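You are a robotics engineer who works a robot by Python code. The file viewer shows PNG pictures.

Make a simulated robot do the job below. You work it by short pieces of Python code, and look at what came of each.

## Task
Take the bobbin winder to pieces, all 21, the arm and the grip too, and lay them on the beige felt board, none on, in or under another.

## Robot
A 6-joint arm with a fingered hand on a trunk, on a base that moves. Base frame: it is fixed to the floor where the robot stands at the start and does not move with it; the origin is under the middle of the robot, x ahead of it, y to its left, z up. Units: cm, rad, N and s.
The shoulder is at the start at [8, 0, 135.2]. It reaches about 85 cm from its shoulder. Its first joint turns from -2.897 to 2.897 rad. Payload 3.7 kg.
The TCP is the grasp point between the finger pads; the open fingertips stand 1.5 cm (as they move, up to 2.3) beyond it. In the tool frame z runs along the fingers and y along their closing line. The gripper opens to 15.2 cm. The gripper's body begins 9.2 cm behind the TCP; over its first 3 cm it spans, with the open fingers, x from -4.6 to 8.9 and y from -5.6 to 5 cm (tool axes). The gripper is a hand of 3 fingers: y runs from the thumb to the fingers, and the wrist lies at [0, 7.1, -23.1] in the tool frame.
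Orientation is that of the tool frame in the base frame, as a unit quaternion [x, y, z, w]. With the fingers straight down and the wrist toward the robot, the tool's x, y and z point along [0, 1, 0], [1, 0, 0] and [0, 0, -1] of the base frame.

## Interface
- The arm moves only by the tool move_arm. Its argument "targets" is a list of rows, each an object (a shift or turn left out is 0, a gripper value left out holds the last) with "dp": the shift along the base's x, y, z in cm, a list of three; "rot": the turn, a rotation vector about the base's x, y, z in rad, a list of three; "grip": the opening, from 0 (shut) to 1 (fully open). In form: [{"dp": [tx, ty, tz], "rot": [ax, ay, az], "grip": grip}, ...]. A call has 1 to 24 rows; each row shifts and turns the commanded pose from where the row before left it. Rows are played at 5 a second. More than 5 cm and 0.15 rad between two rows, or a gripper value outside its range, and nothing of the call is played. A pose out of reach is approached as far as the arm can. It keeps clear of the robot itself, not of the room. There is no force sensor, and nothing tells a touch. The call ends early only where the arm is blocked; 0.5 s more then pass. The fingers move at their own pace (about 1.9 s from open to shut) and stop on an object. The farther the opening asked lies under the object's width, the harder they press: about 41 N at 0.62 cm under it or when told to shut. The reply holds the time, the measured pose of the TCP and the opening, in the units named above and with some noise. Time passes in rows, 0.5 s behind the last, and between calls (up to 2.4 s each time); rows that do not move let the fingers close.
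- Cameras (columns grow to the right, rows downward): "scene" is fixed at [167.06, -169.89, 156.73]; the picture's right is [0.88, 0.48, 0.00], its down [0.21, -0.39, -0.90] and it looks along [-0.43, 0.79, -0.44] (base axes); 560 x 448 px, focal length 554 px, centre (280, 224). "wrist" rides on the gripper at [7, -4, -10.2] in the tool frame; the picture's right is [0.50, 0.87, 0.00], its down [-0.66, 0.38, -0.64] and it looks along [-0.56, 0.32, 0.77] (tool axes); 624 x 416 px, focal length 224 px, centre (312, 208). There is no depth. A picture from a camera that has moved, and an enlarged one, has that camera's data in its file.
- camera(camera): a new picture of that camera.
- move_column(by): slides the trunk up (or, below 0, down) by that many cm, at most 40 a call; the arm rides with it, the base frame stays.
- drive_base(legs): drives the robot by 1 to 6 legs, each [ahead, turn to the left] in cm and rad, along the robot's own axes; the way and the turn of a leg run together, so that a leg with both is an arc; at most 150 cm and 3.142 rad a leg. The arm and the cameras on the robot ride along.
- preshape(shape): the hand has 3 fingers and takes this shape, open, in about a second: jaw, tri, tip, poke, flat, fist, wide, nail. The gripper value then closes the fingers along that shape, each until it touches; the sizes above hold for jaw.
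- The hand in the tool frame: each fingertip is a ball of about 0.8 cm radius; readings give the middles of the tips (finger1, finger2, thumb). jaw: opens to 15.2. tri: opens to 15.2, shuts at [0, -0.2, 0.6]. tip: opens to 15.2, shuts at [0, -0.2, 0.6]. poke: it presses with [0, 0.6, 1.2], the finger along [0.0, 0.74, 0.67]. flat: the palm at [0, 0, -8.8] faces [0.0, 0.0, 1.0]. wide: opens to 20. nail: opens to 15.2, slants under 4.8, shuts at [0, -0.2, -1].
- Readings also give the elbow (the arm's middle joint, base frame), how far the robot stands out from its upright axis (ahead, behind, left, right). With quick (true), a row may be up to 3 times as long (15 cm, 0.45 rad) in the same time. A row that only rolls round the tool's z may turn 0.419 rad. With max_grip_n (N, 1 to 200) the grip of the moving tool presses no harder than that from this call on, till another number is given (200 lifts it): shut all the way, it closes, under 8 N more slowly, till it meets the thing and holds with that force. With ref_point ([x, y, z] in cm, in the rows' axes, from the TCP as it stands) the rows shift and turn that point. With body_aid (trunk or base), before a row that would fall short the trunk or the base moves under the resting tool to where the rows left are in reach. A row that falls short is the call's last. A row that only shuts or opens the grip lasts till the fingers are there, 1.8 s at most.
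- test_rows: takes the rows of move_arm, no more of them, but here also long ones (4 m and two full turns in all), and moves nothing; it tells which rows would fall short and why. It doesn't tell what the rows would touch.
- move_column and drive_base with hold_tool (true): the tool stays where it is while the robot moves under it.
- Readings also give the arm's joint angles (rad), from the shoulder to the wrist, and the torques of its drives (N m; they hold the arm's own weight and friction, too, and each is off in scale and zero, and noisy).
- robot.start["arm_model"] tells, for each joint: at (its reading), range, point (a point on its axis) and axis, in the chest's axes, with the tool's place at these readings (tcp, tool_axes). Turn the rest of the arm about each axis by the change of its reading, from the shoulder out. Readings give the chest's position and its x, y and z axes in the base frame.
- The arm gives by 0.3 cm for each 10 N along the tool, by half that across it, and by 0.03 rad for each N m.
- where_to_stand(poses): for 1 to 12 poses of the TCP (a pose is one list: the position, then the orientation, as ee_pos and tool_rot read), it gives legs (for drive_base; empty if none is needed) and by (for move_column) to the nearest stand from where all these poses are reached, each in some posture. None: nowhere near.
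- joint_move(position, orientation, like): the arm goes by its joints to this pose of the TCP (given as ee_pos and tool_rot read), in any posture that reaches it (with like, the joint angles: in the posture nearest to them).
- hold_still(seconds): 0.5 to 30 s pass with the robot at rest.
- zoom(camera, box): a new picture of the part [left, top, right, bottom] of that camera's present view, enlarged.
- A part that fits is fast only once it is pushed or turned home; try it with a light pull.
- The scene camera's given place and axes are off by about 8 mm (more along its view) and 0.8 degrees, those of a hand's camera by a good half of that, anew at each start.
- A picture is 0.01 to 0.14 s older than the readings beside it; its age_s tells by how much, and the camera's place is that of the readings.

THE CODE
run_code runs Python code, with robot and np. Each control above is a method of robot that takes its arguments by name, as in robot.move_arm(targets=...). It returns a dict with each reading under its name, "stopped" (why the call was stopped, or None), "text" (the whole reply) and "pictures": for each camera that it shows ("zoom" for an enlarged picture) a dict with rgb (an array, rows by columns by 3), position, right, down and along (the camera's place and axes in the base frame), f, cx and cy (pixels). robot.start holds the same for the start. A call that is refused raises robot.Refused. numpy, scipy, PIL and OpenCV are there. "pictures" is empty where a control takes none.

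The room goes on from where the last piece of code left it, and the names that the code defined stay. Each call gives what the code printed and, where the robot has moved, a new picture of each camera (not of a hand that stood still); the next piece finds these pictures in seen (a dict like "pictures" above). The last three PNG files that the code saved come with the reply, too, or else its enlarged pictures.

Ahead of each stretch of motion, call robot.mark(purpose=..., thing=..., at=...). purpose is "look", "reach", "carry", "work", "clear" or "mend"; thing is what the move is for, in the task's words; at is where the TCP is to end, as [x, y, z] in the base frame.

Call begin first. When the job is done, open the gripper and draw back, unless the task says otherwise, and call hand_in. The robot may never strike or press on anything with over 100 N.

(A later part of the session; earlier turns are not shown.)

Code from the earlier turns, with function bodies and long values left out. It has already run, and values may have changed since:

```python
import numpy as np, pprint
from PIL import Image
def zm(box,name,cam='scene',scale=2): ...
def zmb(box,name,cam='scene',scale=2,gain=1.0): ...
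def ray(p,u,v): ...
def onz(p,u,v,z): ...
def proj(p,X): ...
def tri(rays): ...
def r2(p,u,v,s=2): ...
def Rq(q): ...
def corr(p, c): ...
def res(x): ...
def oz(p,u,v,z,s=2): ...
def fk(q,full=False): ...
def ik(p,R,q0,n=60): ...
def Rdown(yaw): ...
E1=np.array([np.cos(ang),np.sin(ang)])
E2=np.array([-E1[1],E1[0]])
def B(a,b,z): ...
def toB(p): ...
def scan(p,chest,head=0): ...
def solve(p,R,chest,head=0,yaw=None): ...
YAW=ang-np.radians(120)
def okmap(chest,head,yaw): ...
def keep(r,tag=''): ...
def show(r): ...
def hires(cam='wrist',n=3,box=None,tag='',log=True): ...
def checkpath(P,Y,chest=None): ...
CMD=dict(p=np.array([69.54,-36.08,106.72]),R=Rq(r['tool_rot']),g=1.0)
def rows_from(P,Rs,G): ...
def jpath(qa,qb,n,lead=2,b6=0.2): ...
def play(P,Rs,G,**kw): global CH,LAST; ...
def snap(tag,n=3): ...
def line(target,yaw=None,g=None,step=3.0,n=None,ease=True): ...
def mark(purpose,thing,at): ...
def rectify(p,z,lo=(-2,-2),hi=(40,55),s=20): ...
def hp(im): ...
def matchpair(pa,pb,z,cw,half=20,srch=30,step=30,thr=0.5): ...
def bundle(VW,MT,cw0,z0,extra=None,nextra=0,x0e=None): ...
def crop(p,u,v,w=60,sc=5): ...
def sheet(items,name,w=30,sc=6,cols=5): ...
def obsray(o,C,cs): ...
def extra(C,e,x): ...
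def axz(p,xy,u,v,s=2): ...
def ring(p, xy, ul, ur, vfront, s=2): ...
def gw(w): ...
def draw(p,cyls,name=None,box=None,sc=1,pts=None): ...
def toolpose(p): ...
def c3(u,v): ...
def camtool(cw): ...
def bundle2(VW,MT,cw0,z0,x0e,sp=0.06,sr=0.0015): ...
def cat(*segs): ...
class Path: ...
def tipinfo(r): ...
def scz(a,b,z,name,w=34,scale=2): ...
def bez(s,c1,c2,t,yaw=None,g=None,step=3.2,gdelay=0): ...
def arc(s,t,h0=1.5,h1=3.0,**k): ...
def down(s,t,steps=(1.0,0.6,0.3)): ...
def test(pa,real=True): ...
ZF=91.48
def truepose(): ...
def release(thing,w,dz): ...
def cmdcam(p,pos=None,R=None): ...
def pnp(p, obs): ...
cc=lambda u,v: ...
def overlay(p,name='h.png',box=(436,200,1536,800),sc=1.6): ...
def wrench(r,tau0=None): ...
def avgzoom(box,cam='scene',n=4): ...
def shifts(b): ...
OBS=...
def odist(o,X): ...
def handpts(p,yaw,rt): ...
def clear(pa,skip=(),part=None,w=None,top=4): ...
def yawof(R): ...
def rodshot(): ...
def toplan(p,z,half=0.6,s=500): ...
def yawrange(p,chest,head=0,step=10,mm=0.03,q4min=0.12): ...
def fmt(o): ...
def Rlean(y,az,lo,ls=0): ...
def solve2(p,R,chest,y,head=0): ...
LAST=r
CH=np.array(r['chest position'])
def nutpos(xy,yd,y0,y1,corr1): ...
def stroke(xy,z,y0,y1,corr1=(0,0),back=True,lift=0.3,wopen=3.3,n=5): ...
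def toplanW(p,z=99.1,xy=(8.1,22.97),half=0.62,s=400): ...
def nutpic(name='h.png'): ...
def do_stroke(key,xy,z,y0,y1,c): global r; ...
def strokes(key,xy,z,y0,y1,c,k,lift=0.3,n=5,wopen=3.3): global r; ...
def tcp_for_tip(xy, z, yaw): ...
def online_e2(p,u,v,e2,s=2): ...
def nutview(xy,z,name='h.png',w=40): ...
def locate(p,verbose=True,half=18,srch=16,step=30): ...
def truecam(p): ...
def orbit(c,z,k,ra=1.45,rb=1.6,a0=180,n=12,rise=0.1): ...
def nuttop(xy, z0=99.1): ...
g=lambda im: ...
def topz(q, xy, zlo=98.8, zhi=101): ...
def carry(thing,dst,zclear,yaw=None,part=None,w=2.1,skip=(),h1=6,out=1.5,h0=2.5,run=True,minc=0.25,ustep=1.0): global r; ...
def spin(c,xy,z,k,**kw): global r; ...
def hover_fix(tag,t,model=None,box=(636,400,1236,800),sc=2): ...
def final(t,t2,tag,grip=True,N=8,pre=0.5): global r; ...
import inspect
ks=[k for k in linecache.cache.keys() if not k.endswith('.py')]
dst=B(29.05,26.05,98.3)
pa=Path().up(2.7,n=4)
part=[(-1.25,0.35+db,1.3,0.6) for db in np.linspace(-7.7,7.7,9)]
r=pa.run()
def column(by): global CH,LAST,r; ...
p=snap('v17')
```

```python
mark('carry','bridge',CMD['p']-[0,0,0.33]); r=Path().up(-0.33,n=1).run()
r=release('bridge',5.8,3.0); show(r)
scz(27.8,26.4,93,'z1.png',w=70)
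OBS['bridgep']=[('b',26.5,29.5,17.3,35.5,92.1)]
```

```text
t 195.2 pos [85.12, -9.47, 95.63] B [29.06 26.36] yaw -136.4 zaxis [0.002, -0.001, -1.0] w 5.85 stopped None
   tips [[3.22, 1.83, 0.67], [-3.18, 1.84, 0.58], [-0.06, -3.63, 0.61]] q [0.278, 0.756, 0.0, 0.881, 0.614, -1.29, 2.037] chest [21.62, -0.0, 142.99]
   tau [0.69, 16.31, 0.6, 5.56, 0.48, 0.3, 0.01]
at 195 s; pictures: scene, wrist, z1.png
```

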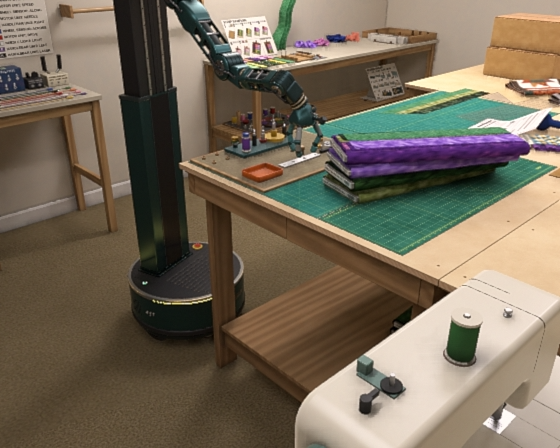

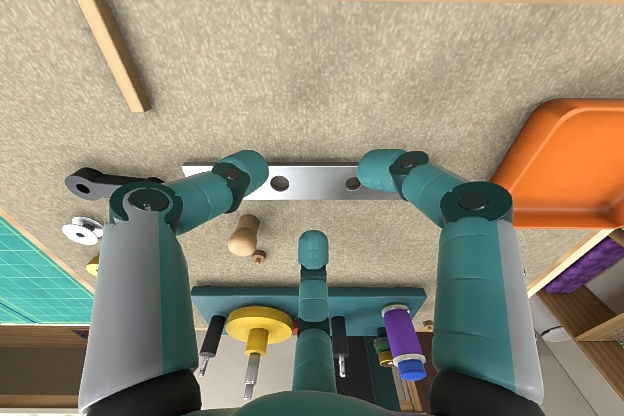

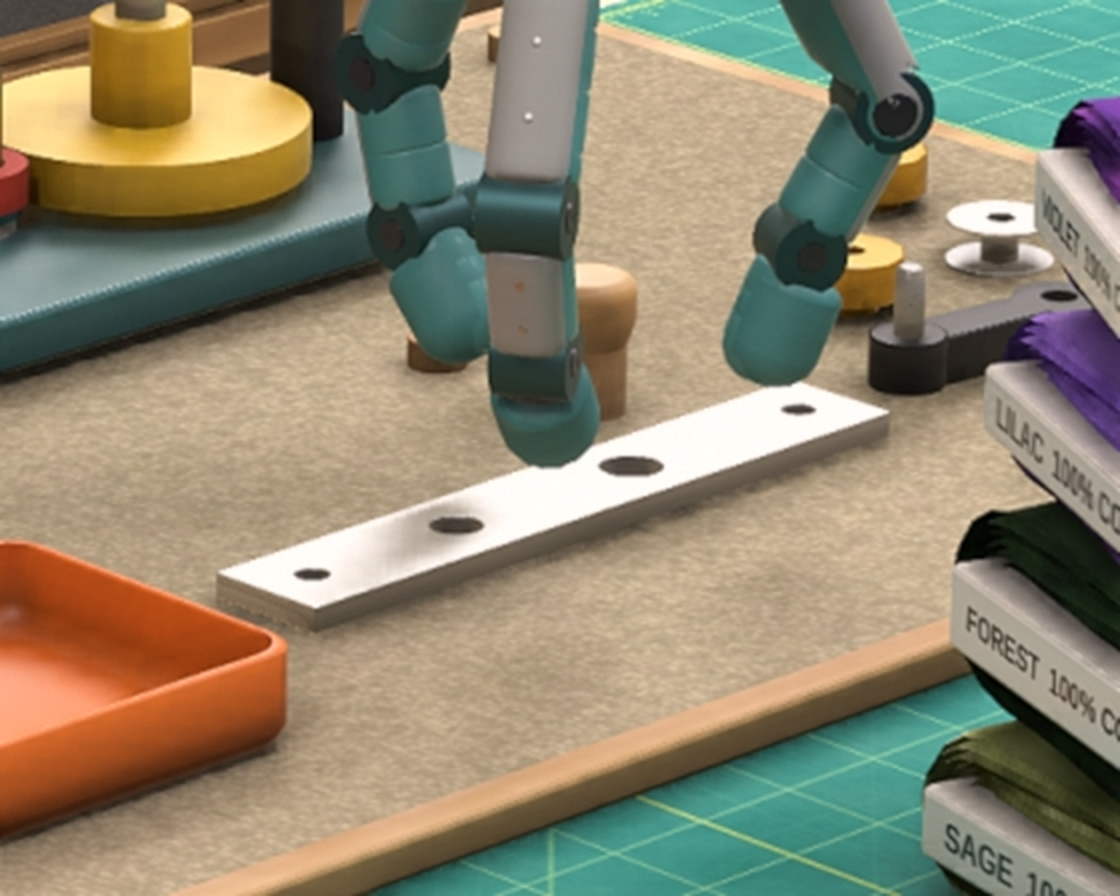

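```python
for nm,(a,b,z) in dict(p1=(8.1,22.95,103.5),p1lo=(8.1,22.95,96.5),p2=(8.32,38.12,103.5),wheel=(8.23,32.64,104),spool=(11.15,16.55,105),tn=(4.94,16.6,100),tnlo=(4.94,16.6,95.5),felt1=(11.15,16.55,101.5),s27=(23,27,95),s36=(23,36.6,95),s17=(23,17.4,93),w=(9.6,46.3,95),r1=(18.2,42.5,95),z5=(18.2,5.5,93)).items():
    ys=np.arange(-200,-80,10)
    m=checkpath([B(a,b,z)]*len(ys),np.radians(ys)); print(nm,[(int(y),float(k)) for y,k in zip(ys,m) if k is not None])
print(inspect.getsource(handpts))
import linecache
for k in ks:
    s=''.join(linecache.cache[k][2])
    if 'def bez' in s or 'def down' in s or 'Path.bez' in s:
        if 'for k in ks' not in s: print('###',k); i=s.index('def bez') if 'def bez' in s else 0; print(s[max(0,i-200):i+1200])
```

```text
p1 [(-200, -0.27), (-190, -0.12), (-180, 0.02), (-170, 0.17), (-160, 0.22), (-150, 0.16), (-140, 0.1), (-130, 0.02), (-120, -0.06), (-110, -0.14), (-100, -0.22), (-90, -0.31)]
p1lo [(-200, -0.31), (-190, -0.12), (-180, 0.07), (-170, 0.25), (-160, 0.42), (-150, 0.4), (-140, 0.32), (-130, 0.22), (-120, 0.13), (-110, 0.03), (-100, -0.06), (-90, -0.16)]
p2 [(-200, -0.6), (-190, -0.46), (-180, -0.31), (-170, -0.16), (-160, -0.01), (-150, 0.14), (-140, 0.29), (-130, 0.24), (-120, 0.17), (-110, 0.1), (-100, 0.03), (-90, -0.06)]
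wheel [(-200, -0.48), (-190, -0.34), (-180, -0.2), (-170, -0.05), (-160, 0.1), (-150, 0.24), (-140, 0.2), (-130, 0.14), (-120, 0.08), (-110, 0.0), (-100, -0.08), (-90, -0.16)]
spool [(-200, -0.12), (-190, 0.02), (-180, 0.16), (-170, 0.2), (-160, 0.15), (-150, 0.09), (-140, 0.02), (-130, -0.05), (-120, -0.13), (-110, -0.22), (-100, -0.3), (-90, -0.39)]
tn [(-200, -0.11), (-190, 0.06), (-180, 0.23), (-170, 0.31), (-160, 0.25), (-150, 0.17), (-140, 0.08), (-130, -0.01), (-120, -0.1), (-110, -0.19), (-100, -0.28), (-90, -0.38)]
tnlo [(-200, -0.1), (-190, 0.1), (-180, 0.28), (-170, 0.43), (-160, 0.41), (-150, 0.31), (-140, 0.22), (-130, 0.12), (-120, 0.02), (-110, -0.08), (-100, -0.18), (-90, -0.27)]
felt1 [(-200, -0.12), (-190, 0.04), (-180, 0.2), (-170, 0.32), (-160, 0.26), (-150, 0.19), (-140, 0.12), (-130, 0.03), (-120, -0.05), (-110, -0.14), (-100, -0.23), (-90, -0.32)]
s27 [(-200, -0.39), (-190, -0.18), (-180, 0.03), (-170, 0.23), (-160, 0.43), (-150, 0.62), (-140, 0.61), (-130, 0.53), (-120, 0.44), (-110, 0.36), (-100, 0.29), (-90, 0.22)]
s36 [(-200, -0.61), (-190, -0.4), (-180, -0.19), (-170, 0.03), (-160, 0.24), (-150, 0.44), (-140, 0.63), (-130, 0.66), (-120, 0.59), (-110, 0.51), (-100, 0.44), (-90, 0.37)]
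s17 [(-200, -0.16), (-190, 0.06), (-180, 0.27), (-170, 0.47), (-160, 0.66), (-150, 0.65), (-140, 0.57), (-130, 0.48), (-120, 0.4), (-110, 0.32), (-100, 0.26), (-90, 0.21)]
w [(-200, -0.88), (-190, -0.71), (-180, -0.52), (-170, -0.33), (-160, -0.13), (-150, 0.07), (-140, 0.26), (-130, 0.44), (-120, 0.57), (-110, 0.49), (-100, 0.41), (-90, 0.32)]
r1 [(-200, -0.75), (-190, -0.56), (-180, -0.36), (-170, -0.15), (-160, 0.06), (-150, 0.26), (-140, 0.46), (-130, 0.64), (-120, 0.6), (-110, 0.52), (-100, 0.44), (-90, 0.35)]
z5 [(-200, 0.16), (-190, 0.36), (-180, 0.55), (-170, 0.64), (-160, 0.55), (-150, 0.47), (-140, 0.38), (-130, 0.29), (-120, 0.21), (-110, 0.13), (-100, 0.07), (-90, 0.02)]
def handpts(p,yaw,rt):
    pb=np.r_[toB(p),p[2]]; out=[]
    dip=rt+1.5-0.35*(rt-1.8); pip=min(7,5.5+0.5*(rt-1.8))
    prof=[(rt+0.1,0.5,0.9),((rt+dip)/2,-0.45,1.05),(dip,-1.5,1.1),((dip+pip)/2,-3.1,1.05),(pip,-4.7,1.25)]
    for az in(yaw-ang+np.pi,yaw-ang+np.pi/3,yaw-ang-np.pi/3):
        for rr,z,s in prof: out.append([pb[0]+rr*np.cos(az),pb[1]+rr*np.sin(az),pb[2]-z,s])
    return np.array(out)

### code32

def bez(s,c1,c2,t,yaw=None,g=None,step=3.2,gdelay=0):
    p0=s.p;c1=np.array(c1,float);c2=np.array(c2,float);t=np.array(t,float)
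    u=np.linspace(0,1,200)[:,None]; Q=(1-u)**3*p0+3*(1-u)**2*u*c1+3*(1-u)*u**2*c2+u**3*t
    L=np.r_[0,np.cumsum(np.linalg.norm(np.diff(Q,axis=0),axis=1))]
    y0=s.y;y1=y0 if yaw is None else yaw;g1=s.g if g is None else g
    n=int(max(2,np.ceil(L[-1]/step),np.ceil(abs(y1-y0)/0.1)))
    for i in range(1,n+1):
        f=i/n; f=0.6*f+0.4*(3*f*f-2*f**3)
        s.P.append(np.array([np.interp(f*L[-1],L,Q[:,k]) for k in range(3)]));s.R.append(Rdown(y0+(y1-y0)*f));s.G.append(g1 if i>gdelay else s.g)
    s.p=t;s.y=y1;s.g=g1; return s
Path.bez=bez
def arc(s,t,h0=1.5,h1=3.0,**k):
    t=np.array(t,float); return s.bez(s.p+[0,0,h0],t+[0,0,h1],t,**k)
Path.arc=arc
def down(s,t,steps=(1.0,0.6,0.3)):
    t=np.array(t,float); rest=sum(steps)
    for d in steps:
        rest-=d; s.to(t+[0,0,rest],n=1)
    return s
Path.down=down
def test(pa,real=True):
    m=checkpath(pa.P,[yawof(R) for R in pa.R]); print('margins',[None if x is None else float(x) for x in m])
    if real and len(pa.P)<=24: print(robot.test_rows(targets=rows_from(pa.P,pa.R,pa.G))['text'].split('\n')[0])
at 195 s; pictures: none, as the robot has not moved
```

```python
SH=np.r_[0.22*E1-0.03*E2,-0.25]   # usual offset of the true hand from its command
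def reach(thing,t,yaw,w,hov,h0=4,h1=4,inn=3.0,skip=(),minc=0.25,gdelay=1,purpose='reach'):
    global r
    th=t-SH+[0,0,hov]; d=CMD['p']-th; d[2]=0; d/=np.linalg.norm(d)
    pa=Path(); pa.bez(pa.p+[0,0,h0],th+d*inn+[0,0,h1],th,yaw=yaw,g=gw(w),gdelay=gdelay)
    m=checkpath(pa.P,[yawof(R) for R in pa.R]); print('   min margin',None if None in m else min(m),'rows',len(pa.P))
    c=clear(pa,skip=skip)
    tt=robot.test_rows(targets=rows_from(pa.P,pa.R,pa.G)[:24])['text'].split('\n')[0]; print('   ',tt)
    if c>minc and tt.startswith('every'):
        mark(purpose,thing,t); r=pa.run(); show(r); return True
    print('NOT RUN'); return False
Y1=np.radians(-158)
t=B(8.10,22.95,96.55)
if reach('pillar',t,Y1,3.1,4.6,h0=6,h1=3.5):
    t2,p=hover_fix('v18',t,[(8.10,22.95,99.13,0.25),(8.10,22.95,97.1,0.9),(8.21,27.26,99.4,0.25),(8.21,27.26,94.65,1.4)],box=(536,300,1336,800),sc=1.6)
    pa=Path().to(t2+[0,0,1.9],step=1.6).down(t2); clear(pa,skip=('p1',))
```

```text
min margin 0.26 rows 8
   clearance [('rod1', (1.77, 7)), ('spindle', (2.34, 7)), ('bridgep', (2.69, 0)), ('cap', (2.7, 7))]
    every row is in reach
t 197.3 pos [63.85, -6.34, 101.2] B [ 7.79 23.27] yaw -158.0 zaxis [0.003, -0.002, -1.0] w 2.97 stopped None
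   tips [[2.01, 1.06, 0.63], [-2.11, 1.18, 0.64], [0.0, -2.41, 0.56]] q [0.312, 0.108, 0.0, 2.189, 0.431, -1.709, 2.632] chest [21.61, 0.02, 142.99]
   tau [0.62, 6.7, 0.42, 5.08, 0.25, 0.47, 0.08]
   locate v18 n 244 shift B [ 0.15  0.14 -0.26] rot [-0.04 -0.18 -0.  ] rms 0.09
   clearance [('cap', (0.71, 4)), ('spool', (0.84, 4)), ('rod1', (1.05, 4)), ('spindle', (1.48, 4))]
at 197 s; pictures: scene, wrist, h.png
```

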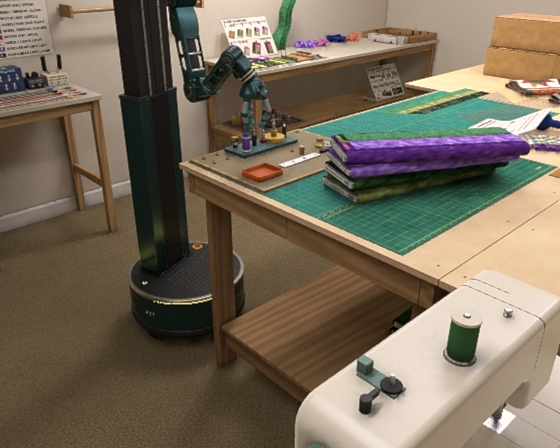

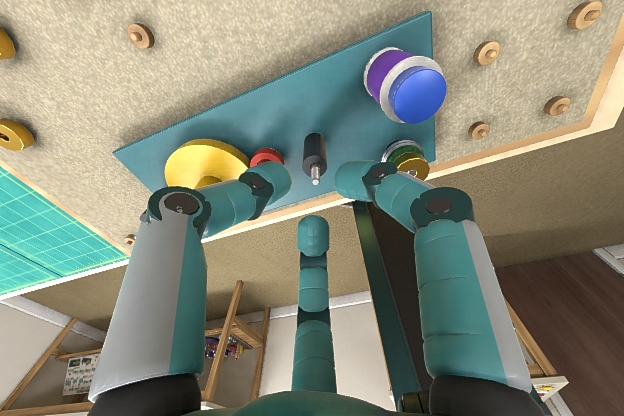

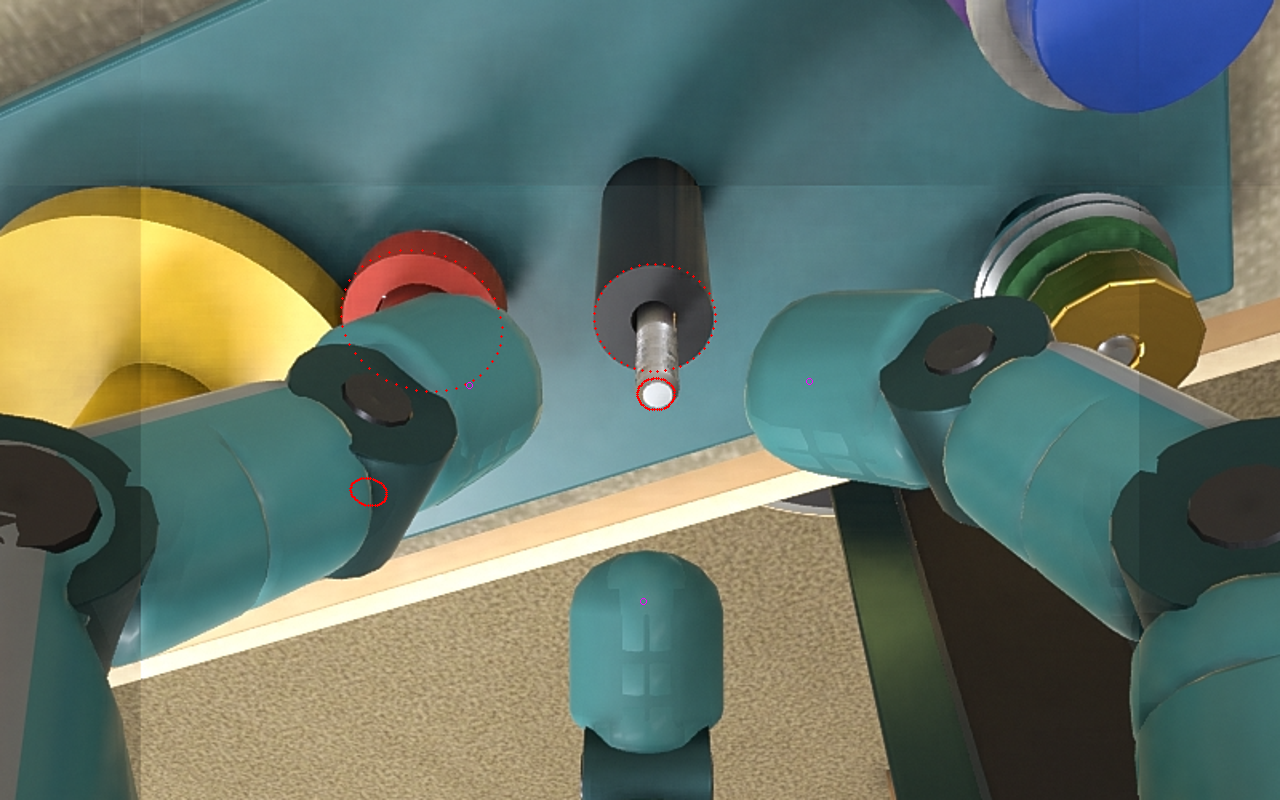

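```python
r=pa.grip(0).run(max_grip_n=10); show(r); tipinfo(r)
tau_a=np.array(r['joint torques'])
mark('work','pillar',CMD['p']+[0,0,1.5]); r=Path().up(1.5,n=3).run(); show(r); tipinfo(r); print(wrench(r,tau_a))
scz(8.1,23,96.5,'z1.png',w=44)
```

```text
t 200.0 pos [64.01, -6.61, 96.61] B [ 8.02 23.06] yaw -158.0 zaxis [0.002, -0.001, -1.0] w 1.32 stopped None
   tips [[1.14, 0.72, 0.54], [-1.33, 0.81, 0.59], [-0.02, -1.36, 0.58]] q [0.321, 0.045, 0.0, 2.075, 0.431, -1.552, 2.553] chest [21.66, -0.02, 142.99]
   tau [0.39, 6.14, 0.54, 5.3, 0.45, 0.26, 0.13]
   tip radii [1.35 1.56 1.36] z [0.54 0.59 0.58] circle r 1.42 centre offset B [-0.12  0.06]
t 201.1 pos [64.02, -6.52, 98.08] B [ 8.   23.15] yaw -158.0 zaxis [0.002, -0.001, -1.0] w 1.31 stopped None
   tips [[1.14, 0.72, 0.54], [-1.41, 0.75, 0.65], [0.0, -1.41, 0.56]] q [0.319, 0.065, 0.0, 2.11, 0.431, -1.6, 2.576] chest [21.65, -0.01, 142.99]
   tau [0.61, 7.01, 0.46, 5.71, 0.37, 0.31, 0.1]
   tip radii [1.35 1.6  1.41] z [0.54 0.65 0.56] circle r 1.45 centre offset B [-0.12  0.09]
[ 0.33 -0.71  1.52]
at 201 s; pictures: scene, wrist, z1.png
```

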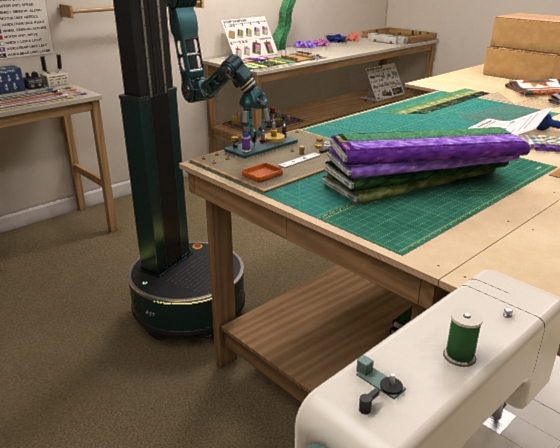

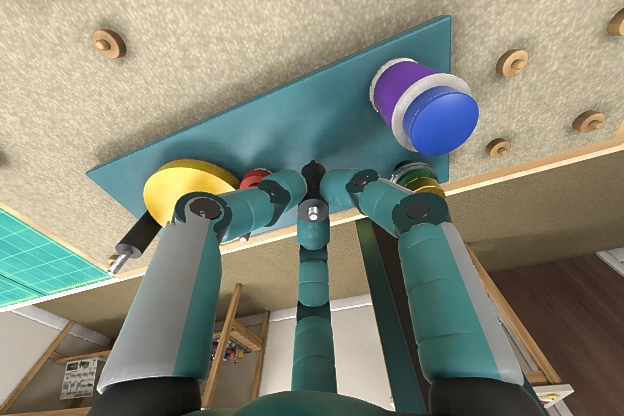

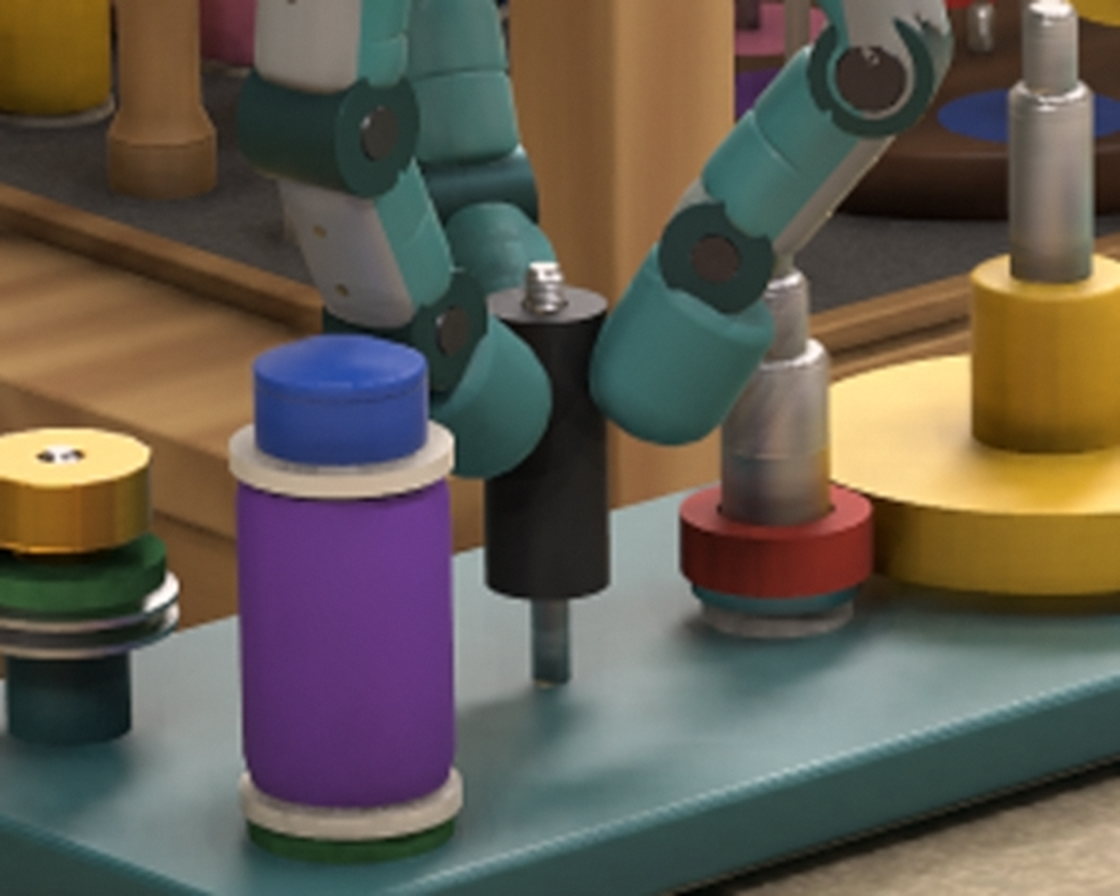

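```python
del OBS['p1']
dst=B(23.0,26.6,ZF+3.5+0.05)-SH*[1,1,0.7]
ok=carry('pillar',dst,103.5,part=[(0,0,0.9,3.5)],w=1.8,skip=('rod1',),ustep=1.4,h0=1.0,out=4,h1=4)
p=snap('v19'); x=locate(p); print(p['true'][2]-ZF)
scz(23,26.6,94,'z1.png',w=44)
```

```text
min margin 0.21 rows 13
   clearance [('cap', (1.47, 0)), ('spool', (1.69, 0)), ('grip', (1.73, 12)), ('base', (1.76, 0))]
    every row is in reach
t 204.2 pos [79.42, -7.25, 94.92] B [22.97 26.85] yaw -157.8 zaxis [-0.003, -0.001, -1.0] w 1.38 stopped None
   tips [[1.14, 0.72, 0.54], [-1.34, 0.79, 0.52], [0.0, -1.41, 0.56]] q [0.223, 0.463, 0.0, 1.395, 0.394, -1.281, 2.531] chest [21.6, 0.02, 142.99]
   tau [0.58, 11.75, 0.54, 5.69, 0.35, 0.42, 0.02]
   tip radii [1.35 1.56 1.41] z [0.54 0.52 0.56] circle r 1.44 centre offset B [-0.09  0.08]
   locate v19 n 157 shift B [ 0.41  0.08 -0.21] rot [ 0.04  0.2  -0.  ] rms 0.10
3.5156026887846394
at 204 s; pictures: scene, wrist, z1.png
```

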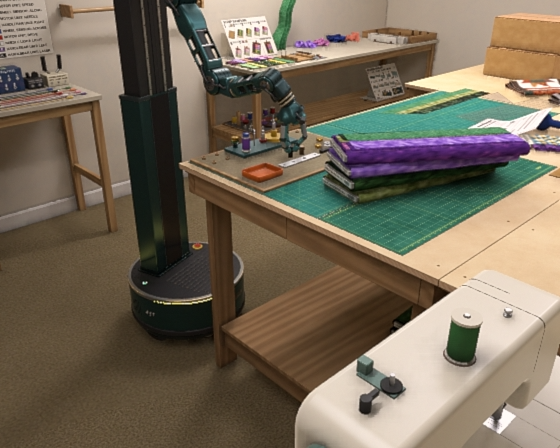

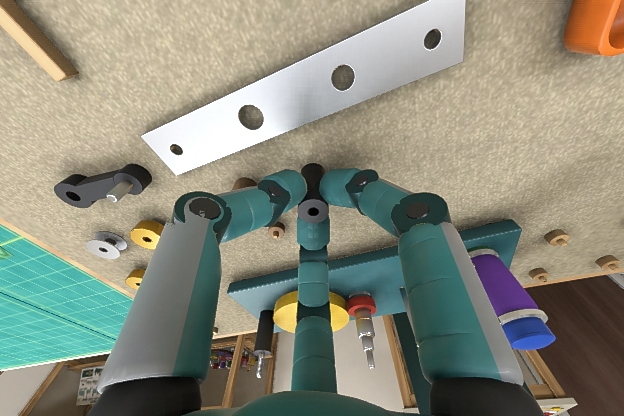

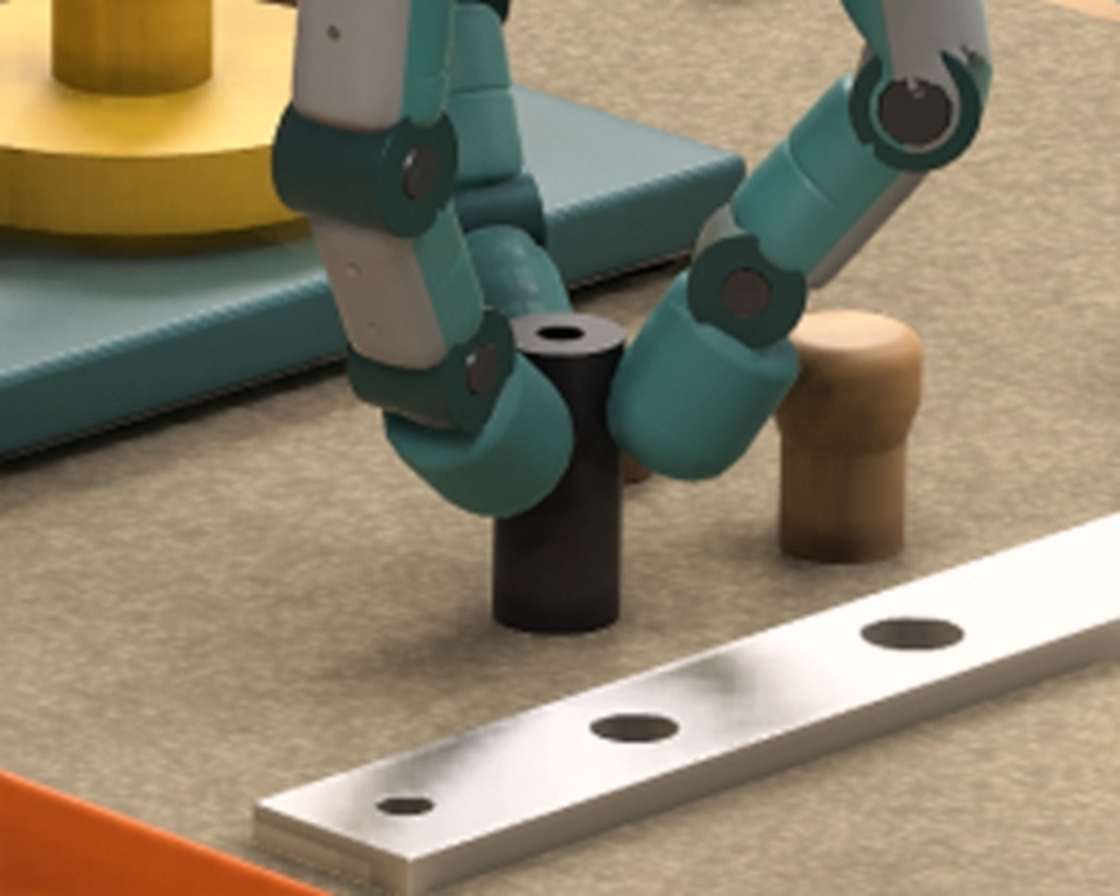

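```python
r=release('pillar',3.1,2.6); OBS['p1p']=[('c',23.1,26.7,0.9,95.55)]
t=B(8.32,38.12,96.55)
if reach('pillar',t,YAW,3.1,4.6,h0=5,h1=4.5):
    t2,p=hover_fix('v20',t,[(8.32,38.12,99.13,0.25),(8.32,38.12,97.1,0.9)],box=(536,300,1336,800),sc=1.6)
    pa=Path().to(t2+[0,0,1.9],step=1.6).down(t2); clear(pa,skip=('p2',))
scz(23,28,94,'z1.png',w=60);
```

```text
min margin 0.3 rows 7
   clearance [('p1p', (1.26, 0)), ('rod2', (1.79, 6)), ('wheel', (1.88, 6)), ('grip', (2.75, 0))]
    every row is in reach
t 208.0 pos [68.32, 7.97, 101.38] B [ 7.98 38.26] yaw -136.5 zaxis [-0.001, -0.006, -1.0] w 3.12 stopped None
   tips [[2.06, 1.13, 0.64], [-2.1, 1.16, 0.62], [0.0, -2.38, 0.63]] q [-0.096, 0.234, 0.0, 2.021, 0.403, -1.667, 2.641] chest [21.64, 0.02, 142.99]
   tau [0.69, 9.17, 0.4, 4.85, 0.33, 0.34, 0.01]
   locate v20 n 162 shift B [ 0.15 -0.06 -0.09] rot [-0.32  0.17 -0.13] rms 0.17
   clearance [('wheel', (0.59, 4)), ('rod2', (1.12, 1)), ('base', (2.19, 4)), ('spindle', (5.31, 4))]
at 208 s; pictures: scene, wrist, h.png, z1.png
```

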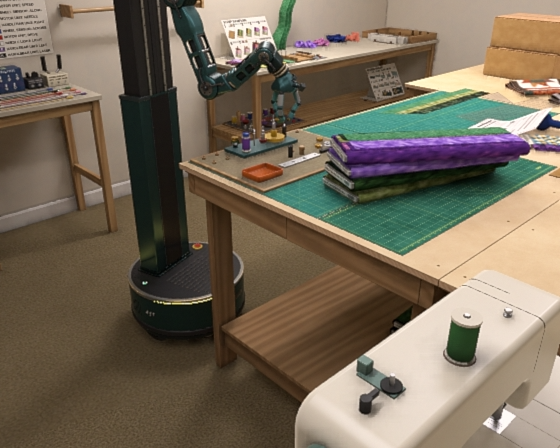

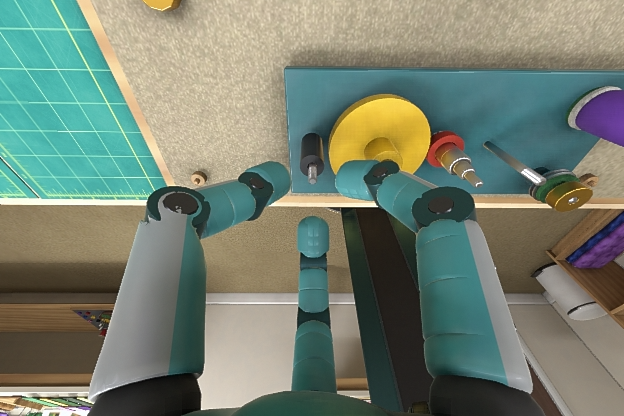

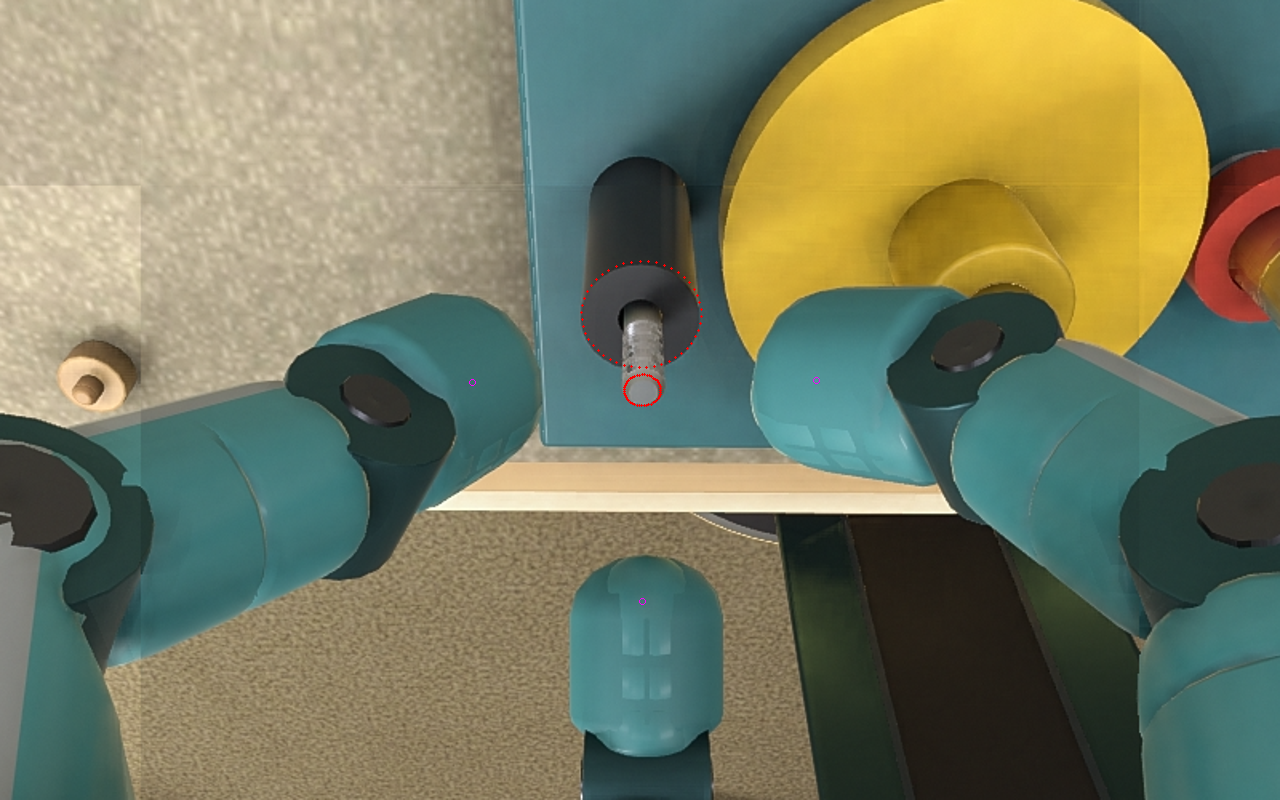

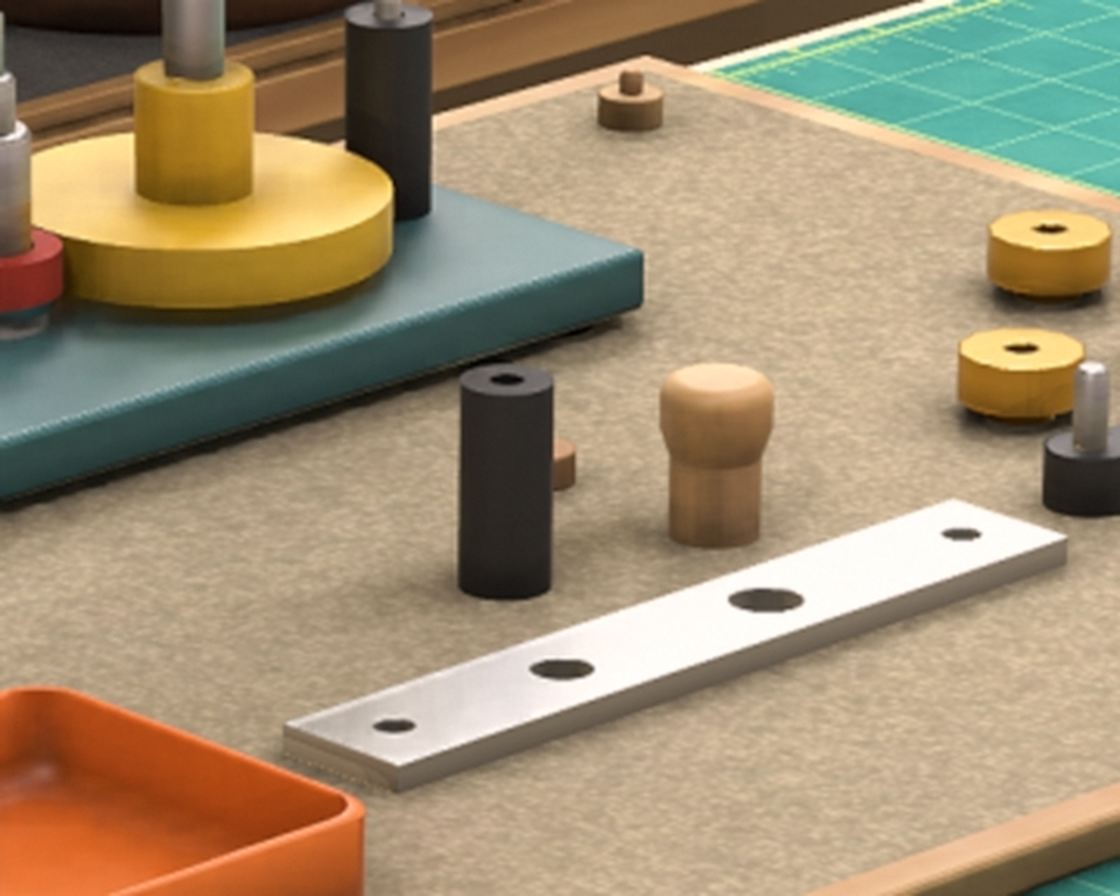

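```python
r=pa.grip(0).run(max_grip_n=10); show(r); tipinfo(r)
if r['width']>0.9:
    del OBS['p2']
    dst=B(22.8,36.6,ZF+3.5+0.05)-np.r_[0.35*E1,-0.2]
    ok=carry('pillar',dst,103.4,part=[(0,0,0.9,3.5)],w=1.8,skip=('rod2',),ustep=1.2,h0=1.0,out=4,h1=4)
    p=snap('v21'); x=locate(p); print(p['true'][2]-ZF)
    scz(22.8,36.6,94,'z1.png',w=44)
```

```text
t 210.6 pos [68.56, 8.12, 96.24] B [ 8.16 38.47] yaw -136.5 zaxis [-0.002, -0.004, -1.0] w 1.38 stopped None
   tips [[1.25, 0.79, 0.6], [-1.36, 0.8, 0.46], [-0.02, -1.22, 0.47]] q [-0.101, 0.176, 0.0, 1.897, 0.401, -1.497, 2.573] chest [21.65, -0.01, 142.99]
   tau [0.54, 7.94, 0.36, 5.62, 0.42, 0.45, 0.09]
   tip radii [1.48 1.58 1.22] z [0.6  0.46 0.47] circle r 1.43 centre offset B [-0.15 -0.15]
   min margin 0.28 rows 15
   clearance [('base', (0.09, 0)), ('wheel', (0.59, 0)), ('grip', (0.79, 14)), ('n1p', (1.71, 14))]
    every row is in reach
NOT RUN
   locate v21 n 125 shift B [ 0.24  0.12 -0.23] rot [-0.28  0.18 -0.15] rms 0.15
4.925703764575516
at 211 s; pictures: scene, wrist, z1.png
```

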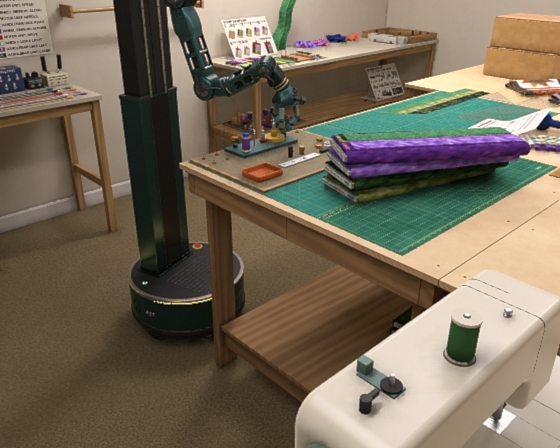

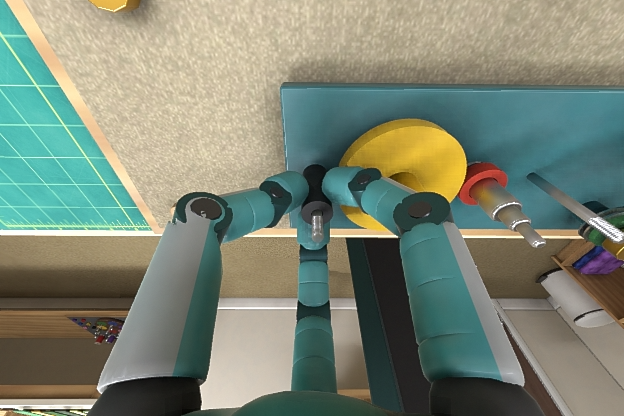

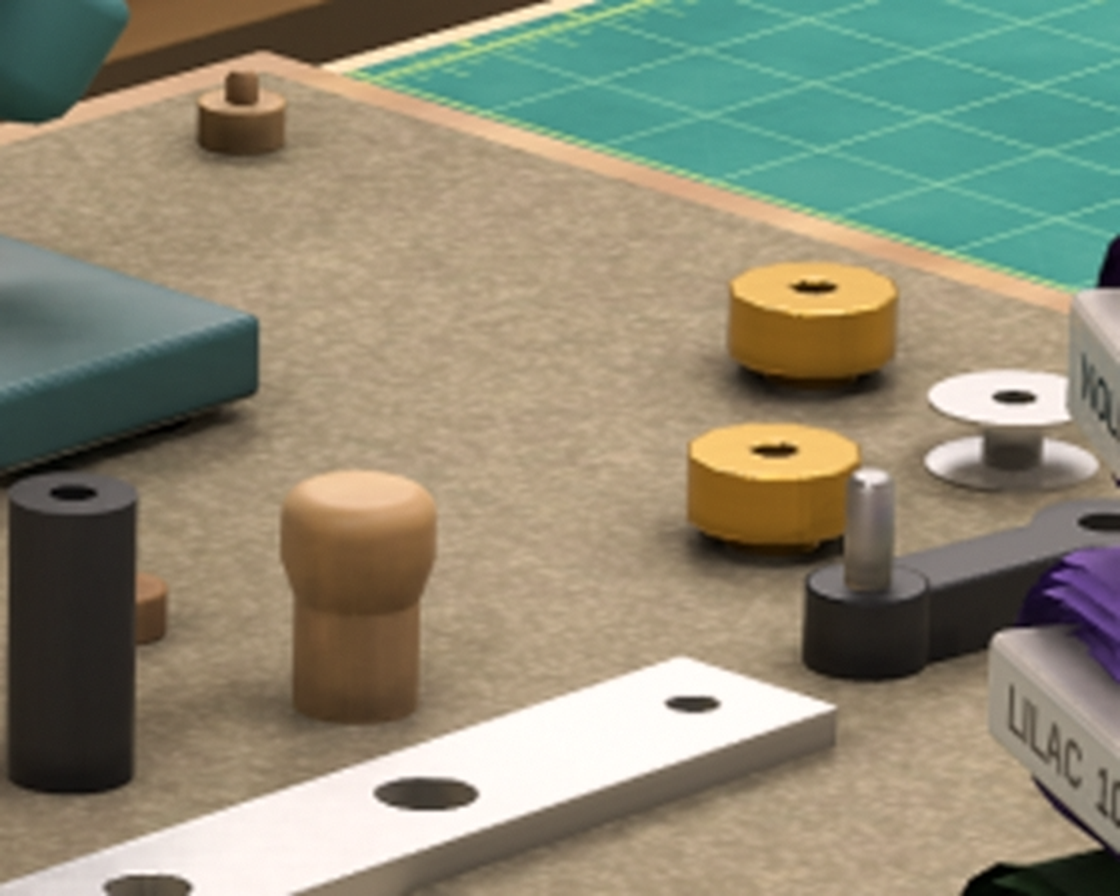

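```python
dst=B(22.6,37.1,ZF+3.36+0.05)-np.r_[0.35*E1,-0.2]
ok=carry('pillar',dst,103.3,yaw=np.radians(-124),part=[(0,0,0.9,3.36)],w=3.1,skip=('rod2','base'),ustep=1.2,h0=1.0,out=4,h1=4)
p=snap('v22'); x=locate(p); print(p['true'][2]-ZF)
scz(22.8,36.6,94,'z1.png',w=44);
```

```text
min margin 0.28 rows 15
   clearance [('wheel', (0.59, 0)), ('n1p', (0.88, 14)), ('grip', (1.19, 14)), ('bridgep', (2.69, 14))]
    every row is in reach
t 214.1 pos [81.62, 3.02, 94.78] B [22.14 37.32] yaw -123.8 zaxis [-0.001, -0.002, -1.0] w 1.34 stopped None
   tips [[1.25, 0.79, 0.6], [-1.37, 0.73, 0.54], [-0.02, -1.22, 0.47]] q [0.059, 0.588, 0.0, 1.166, 0.597, -1.391, 2.103] chest [21.64, 0.01, 142.99]
   tau [0.78, 13.7, 0.57, 5.74, 0.53, 0.28, 0.06]
   tip radii [1.48 1.55 1.22] z [0.6  0.54 0.47] circle r 1.42 centre offset B [-0.11 -0.18]
   locate v22 n 193 shift B [ 0.18  0.01 -0.27] rot [-0.1   0.11 -0.  ] rms 0.09
3.3369114266255764
at 214 s; pictures: scene, wrist, z1.png
```

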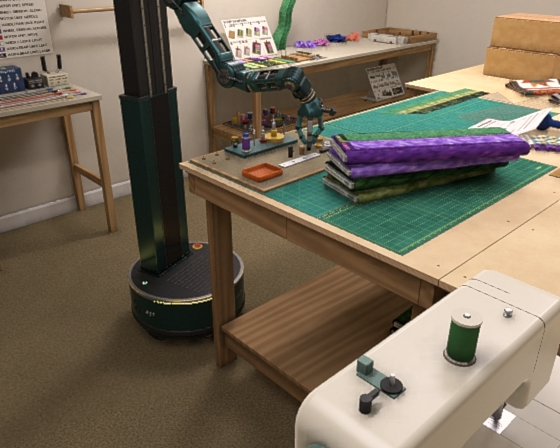

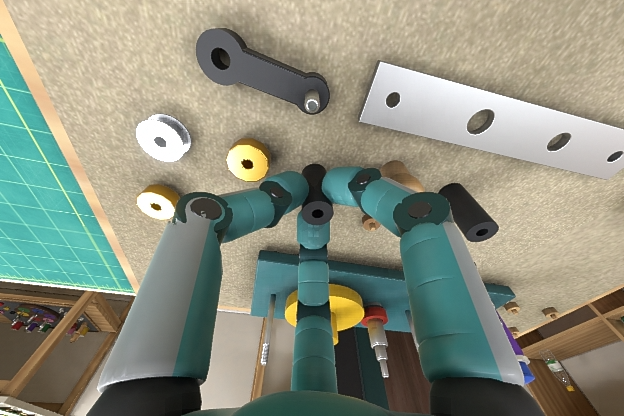

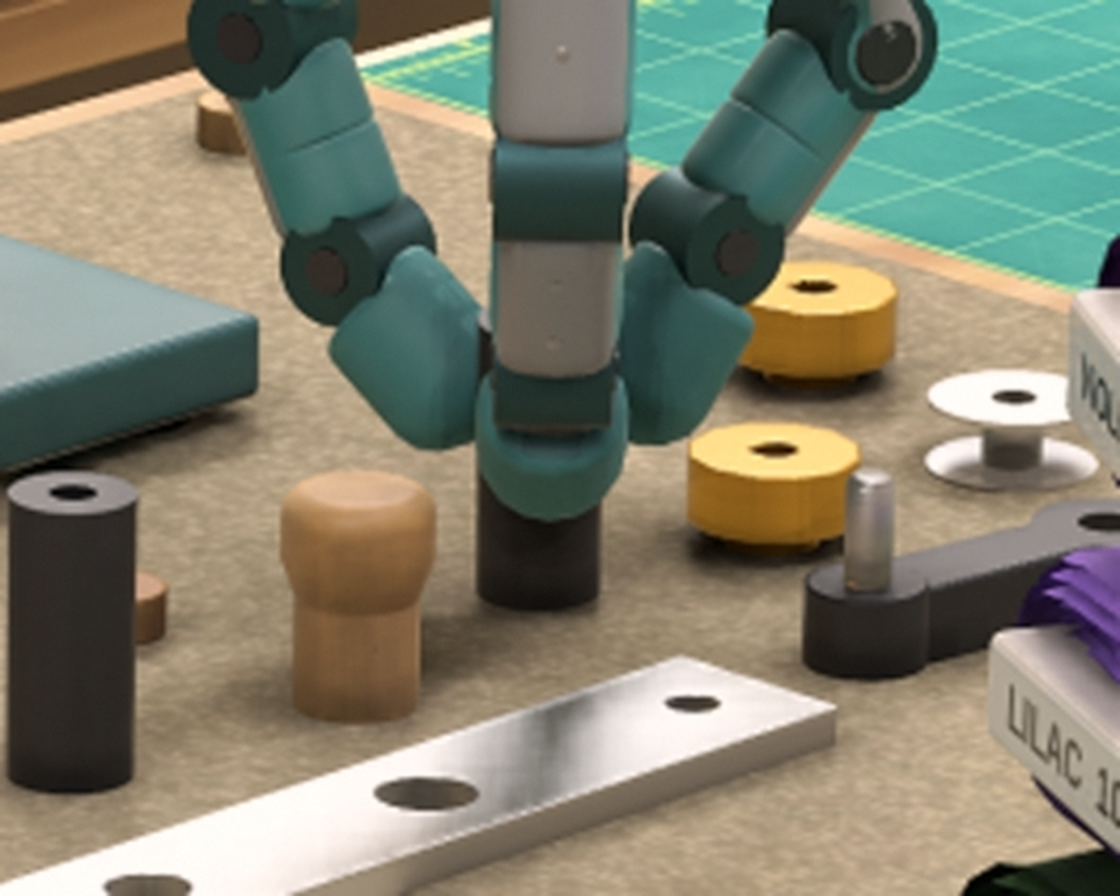

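```python
r=release('pillar',3.1,2.7); OBS['p2p']=[('c',22.3,36.95,0.9,95.55)]
t=B(8.23,32.64,96.5)
if reach('wheel',t,np.radians(-142),3.8,6.3,h0=5,h1=2.5,inn=4):
    t2,p=hover_fix('v23',t,[(8.23,32.64,101.03,0.35),(8.23,32.64,97.0,1.2),(8.23,32.64,94.65,4.0)],box=(536,250,1336,800),sc=1.6)
    pa=Path().to(t2+[0,0,1.9],step=2.2).down(t2); clear(pa)
scz(22.8,36.6,94,'z1.png',w=50);
```

```text
min margin 0.23 rows 6
   clearance [('p2p', (1.34, 0)), ('wheel', (1.5, 4)), ('grip', (2.6, 0)), ('spindle', (3.26, 5))]
    every row is in reach
t 217.6 pos [66.87, 2.81, 102.86] B [ 8.06 32.9 ] yaw -141.8 zaxis [0.002, 0.004, -1.0] w 3.71 stopped None
   tips [[2.29, 1.42, 0.55], [-2.29, 1.36, 0.55], [0.06, -2.72, 0.57]] q [0.047, 0.211, 0.0, 2.129, 0.445, -1.751, 2.646] chest [21.6, 0.01, 142.99]
   tau [1.02, 8.36, 0.43, 4.67, 0.38, 0.47, 0.1]
   locate v23 n 169 shift B [ 0.35  0.18 -0.02] rot [ 0.15 -0.16 -0.06] rms 0.11
   clearance [('wheel', (0.36, 5)), ('spindle', (0.46, 5)), ('tyre', (1.05, 5)), ('rod2', (1.62, 5))]
at 218 s; pictures: scene, wrist, h.png, z1.png
```

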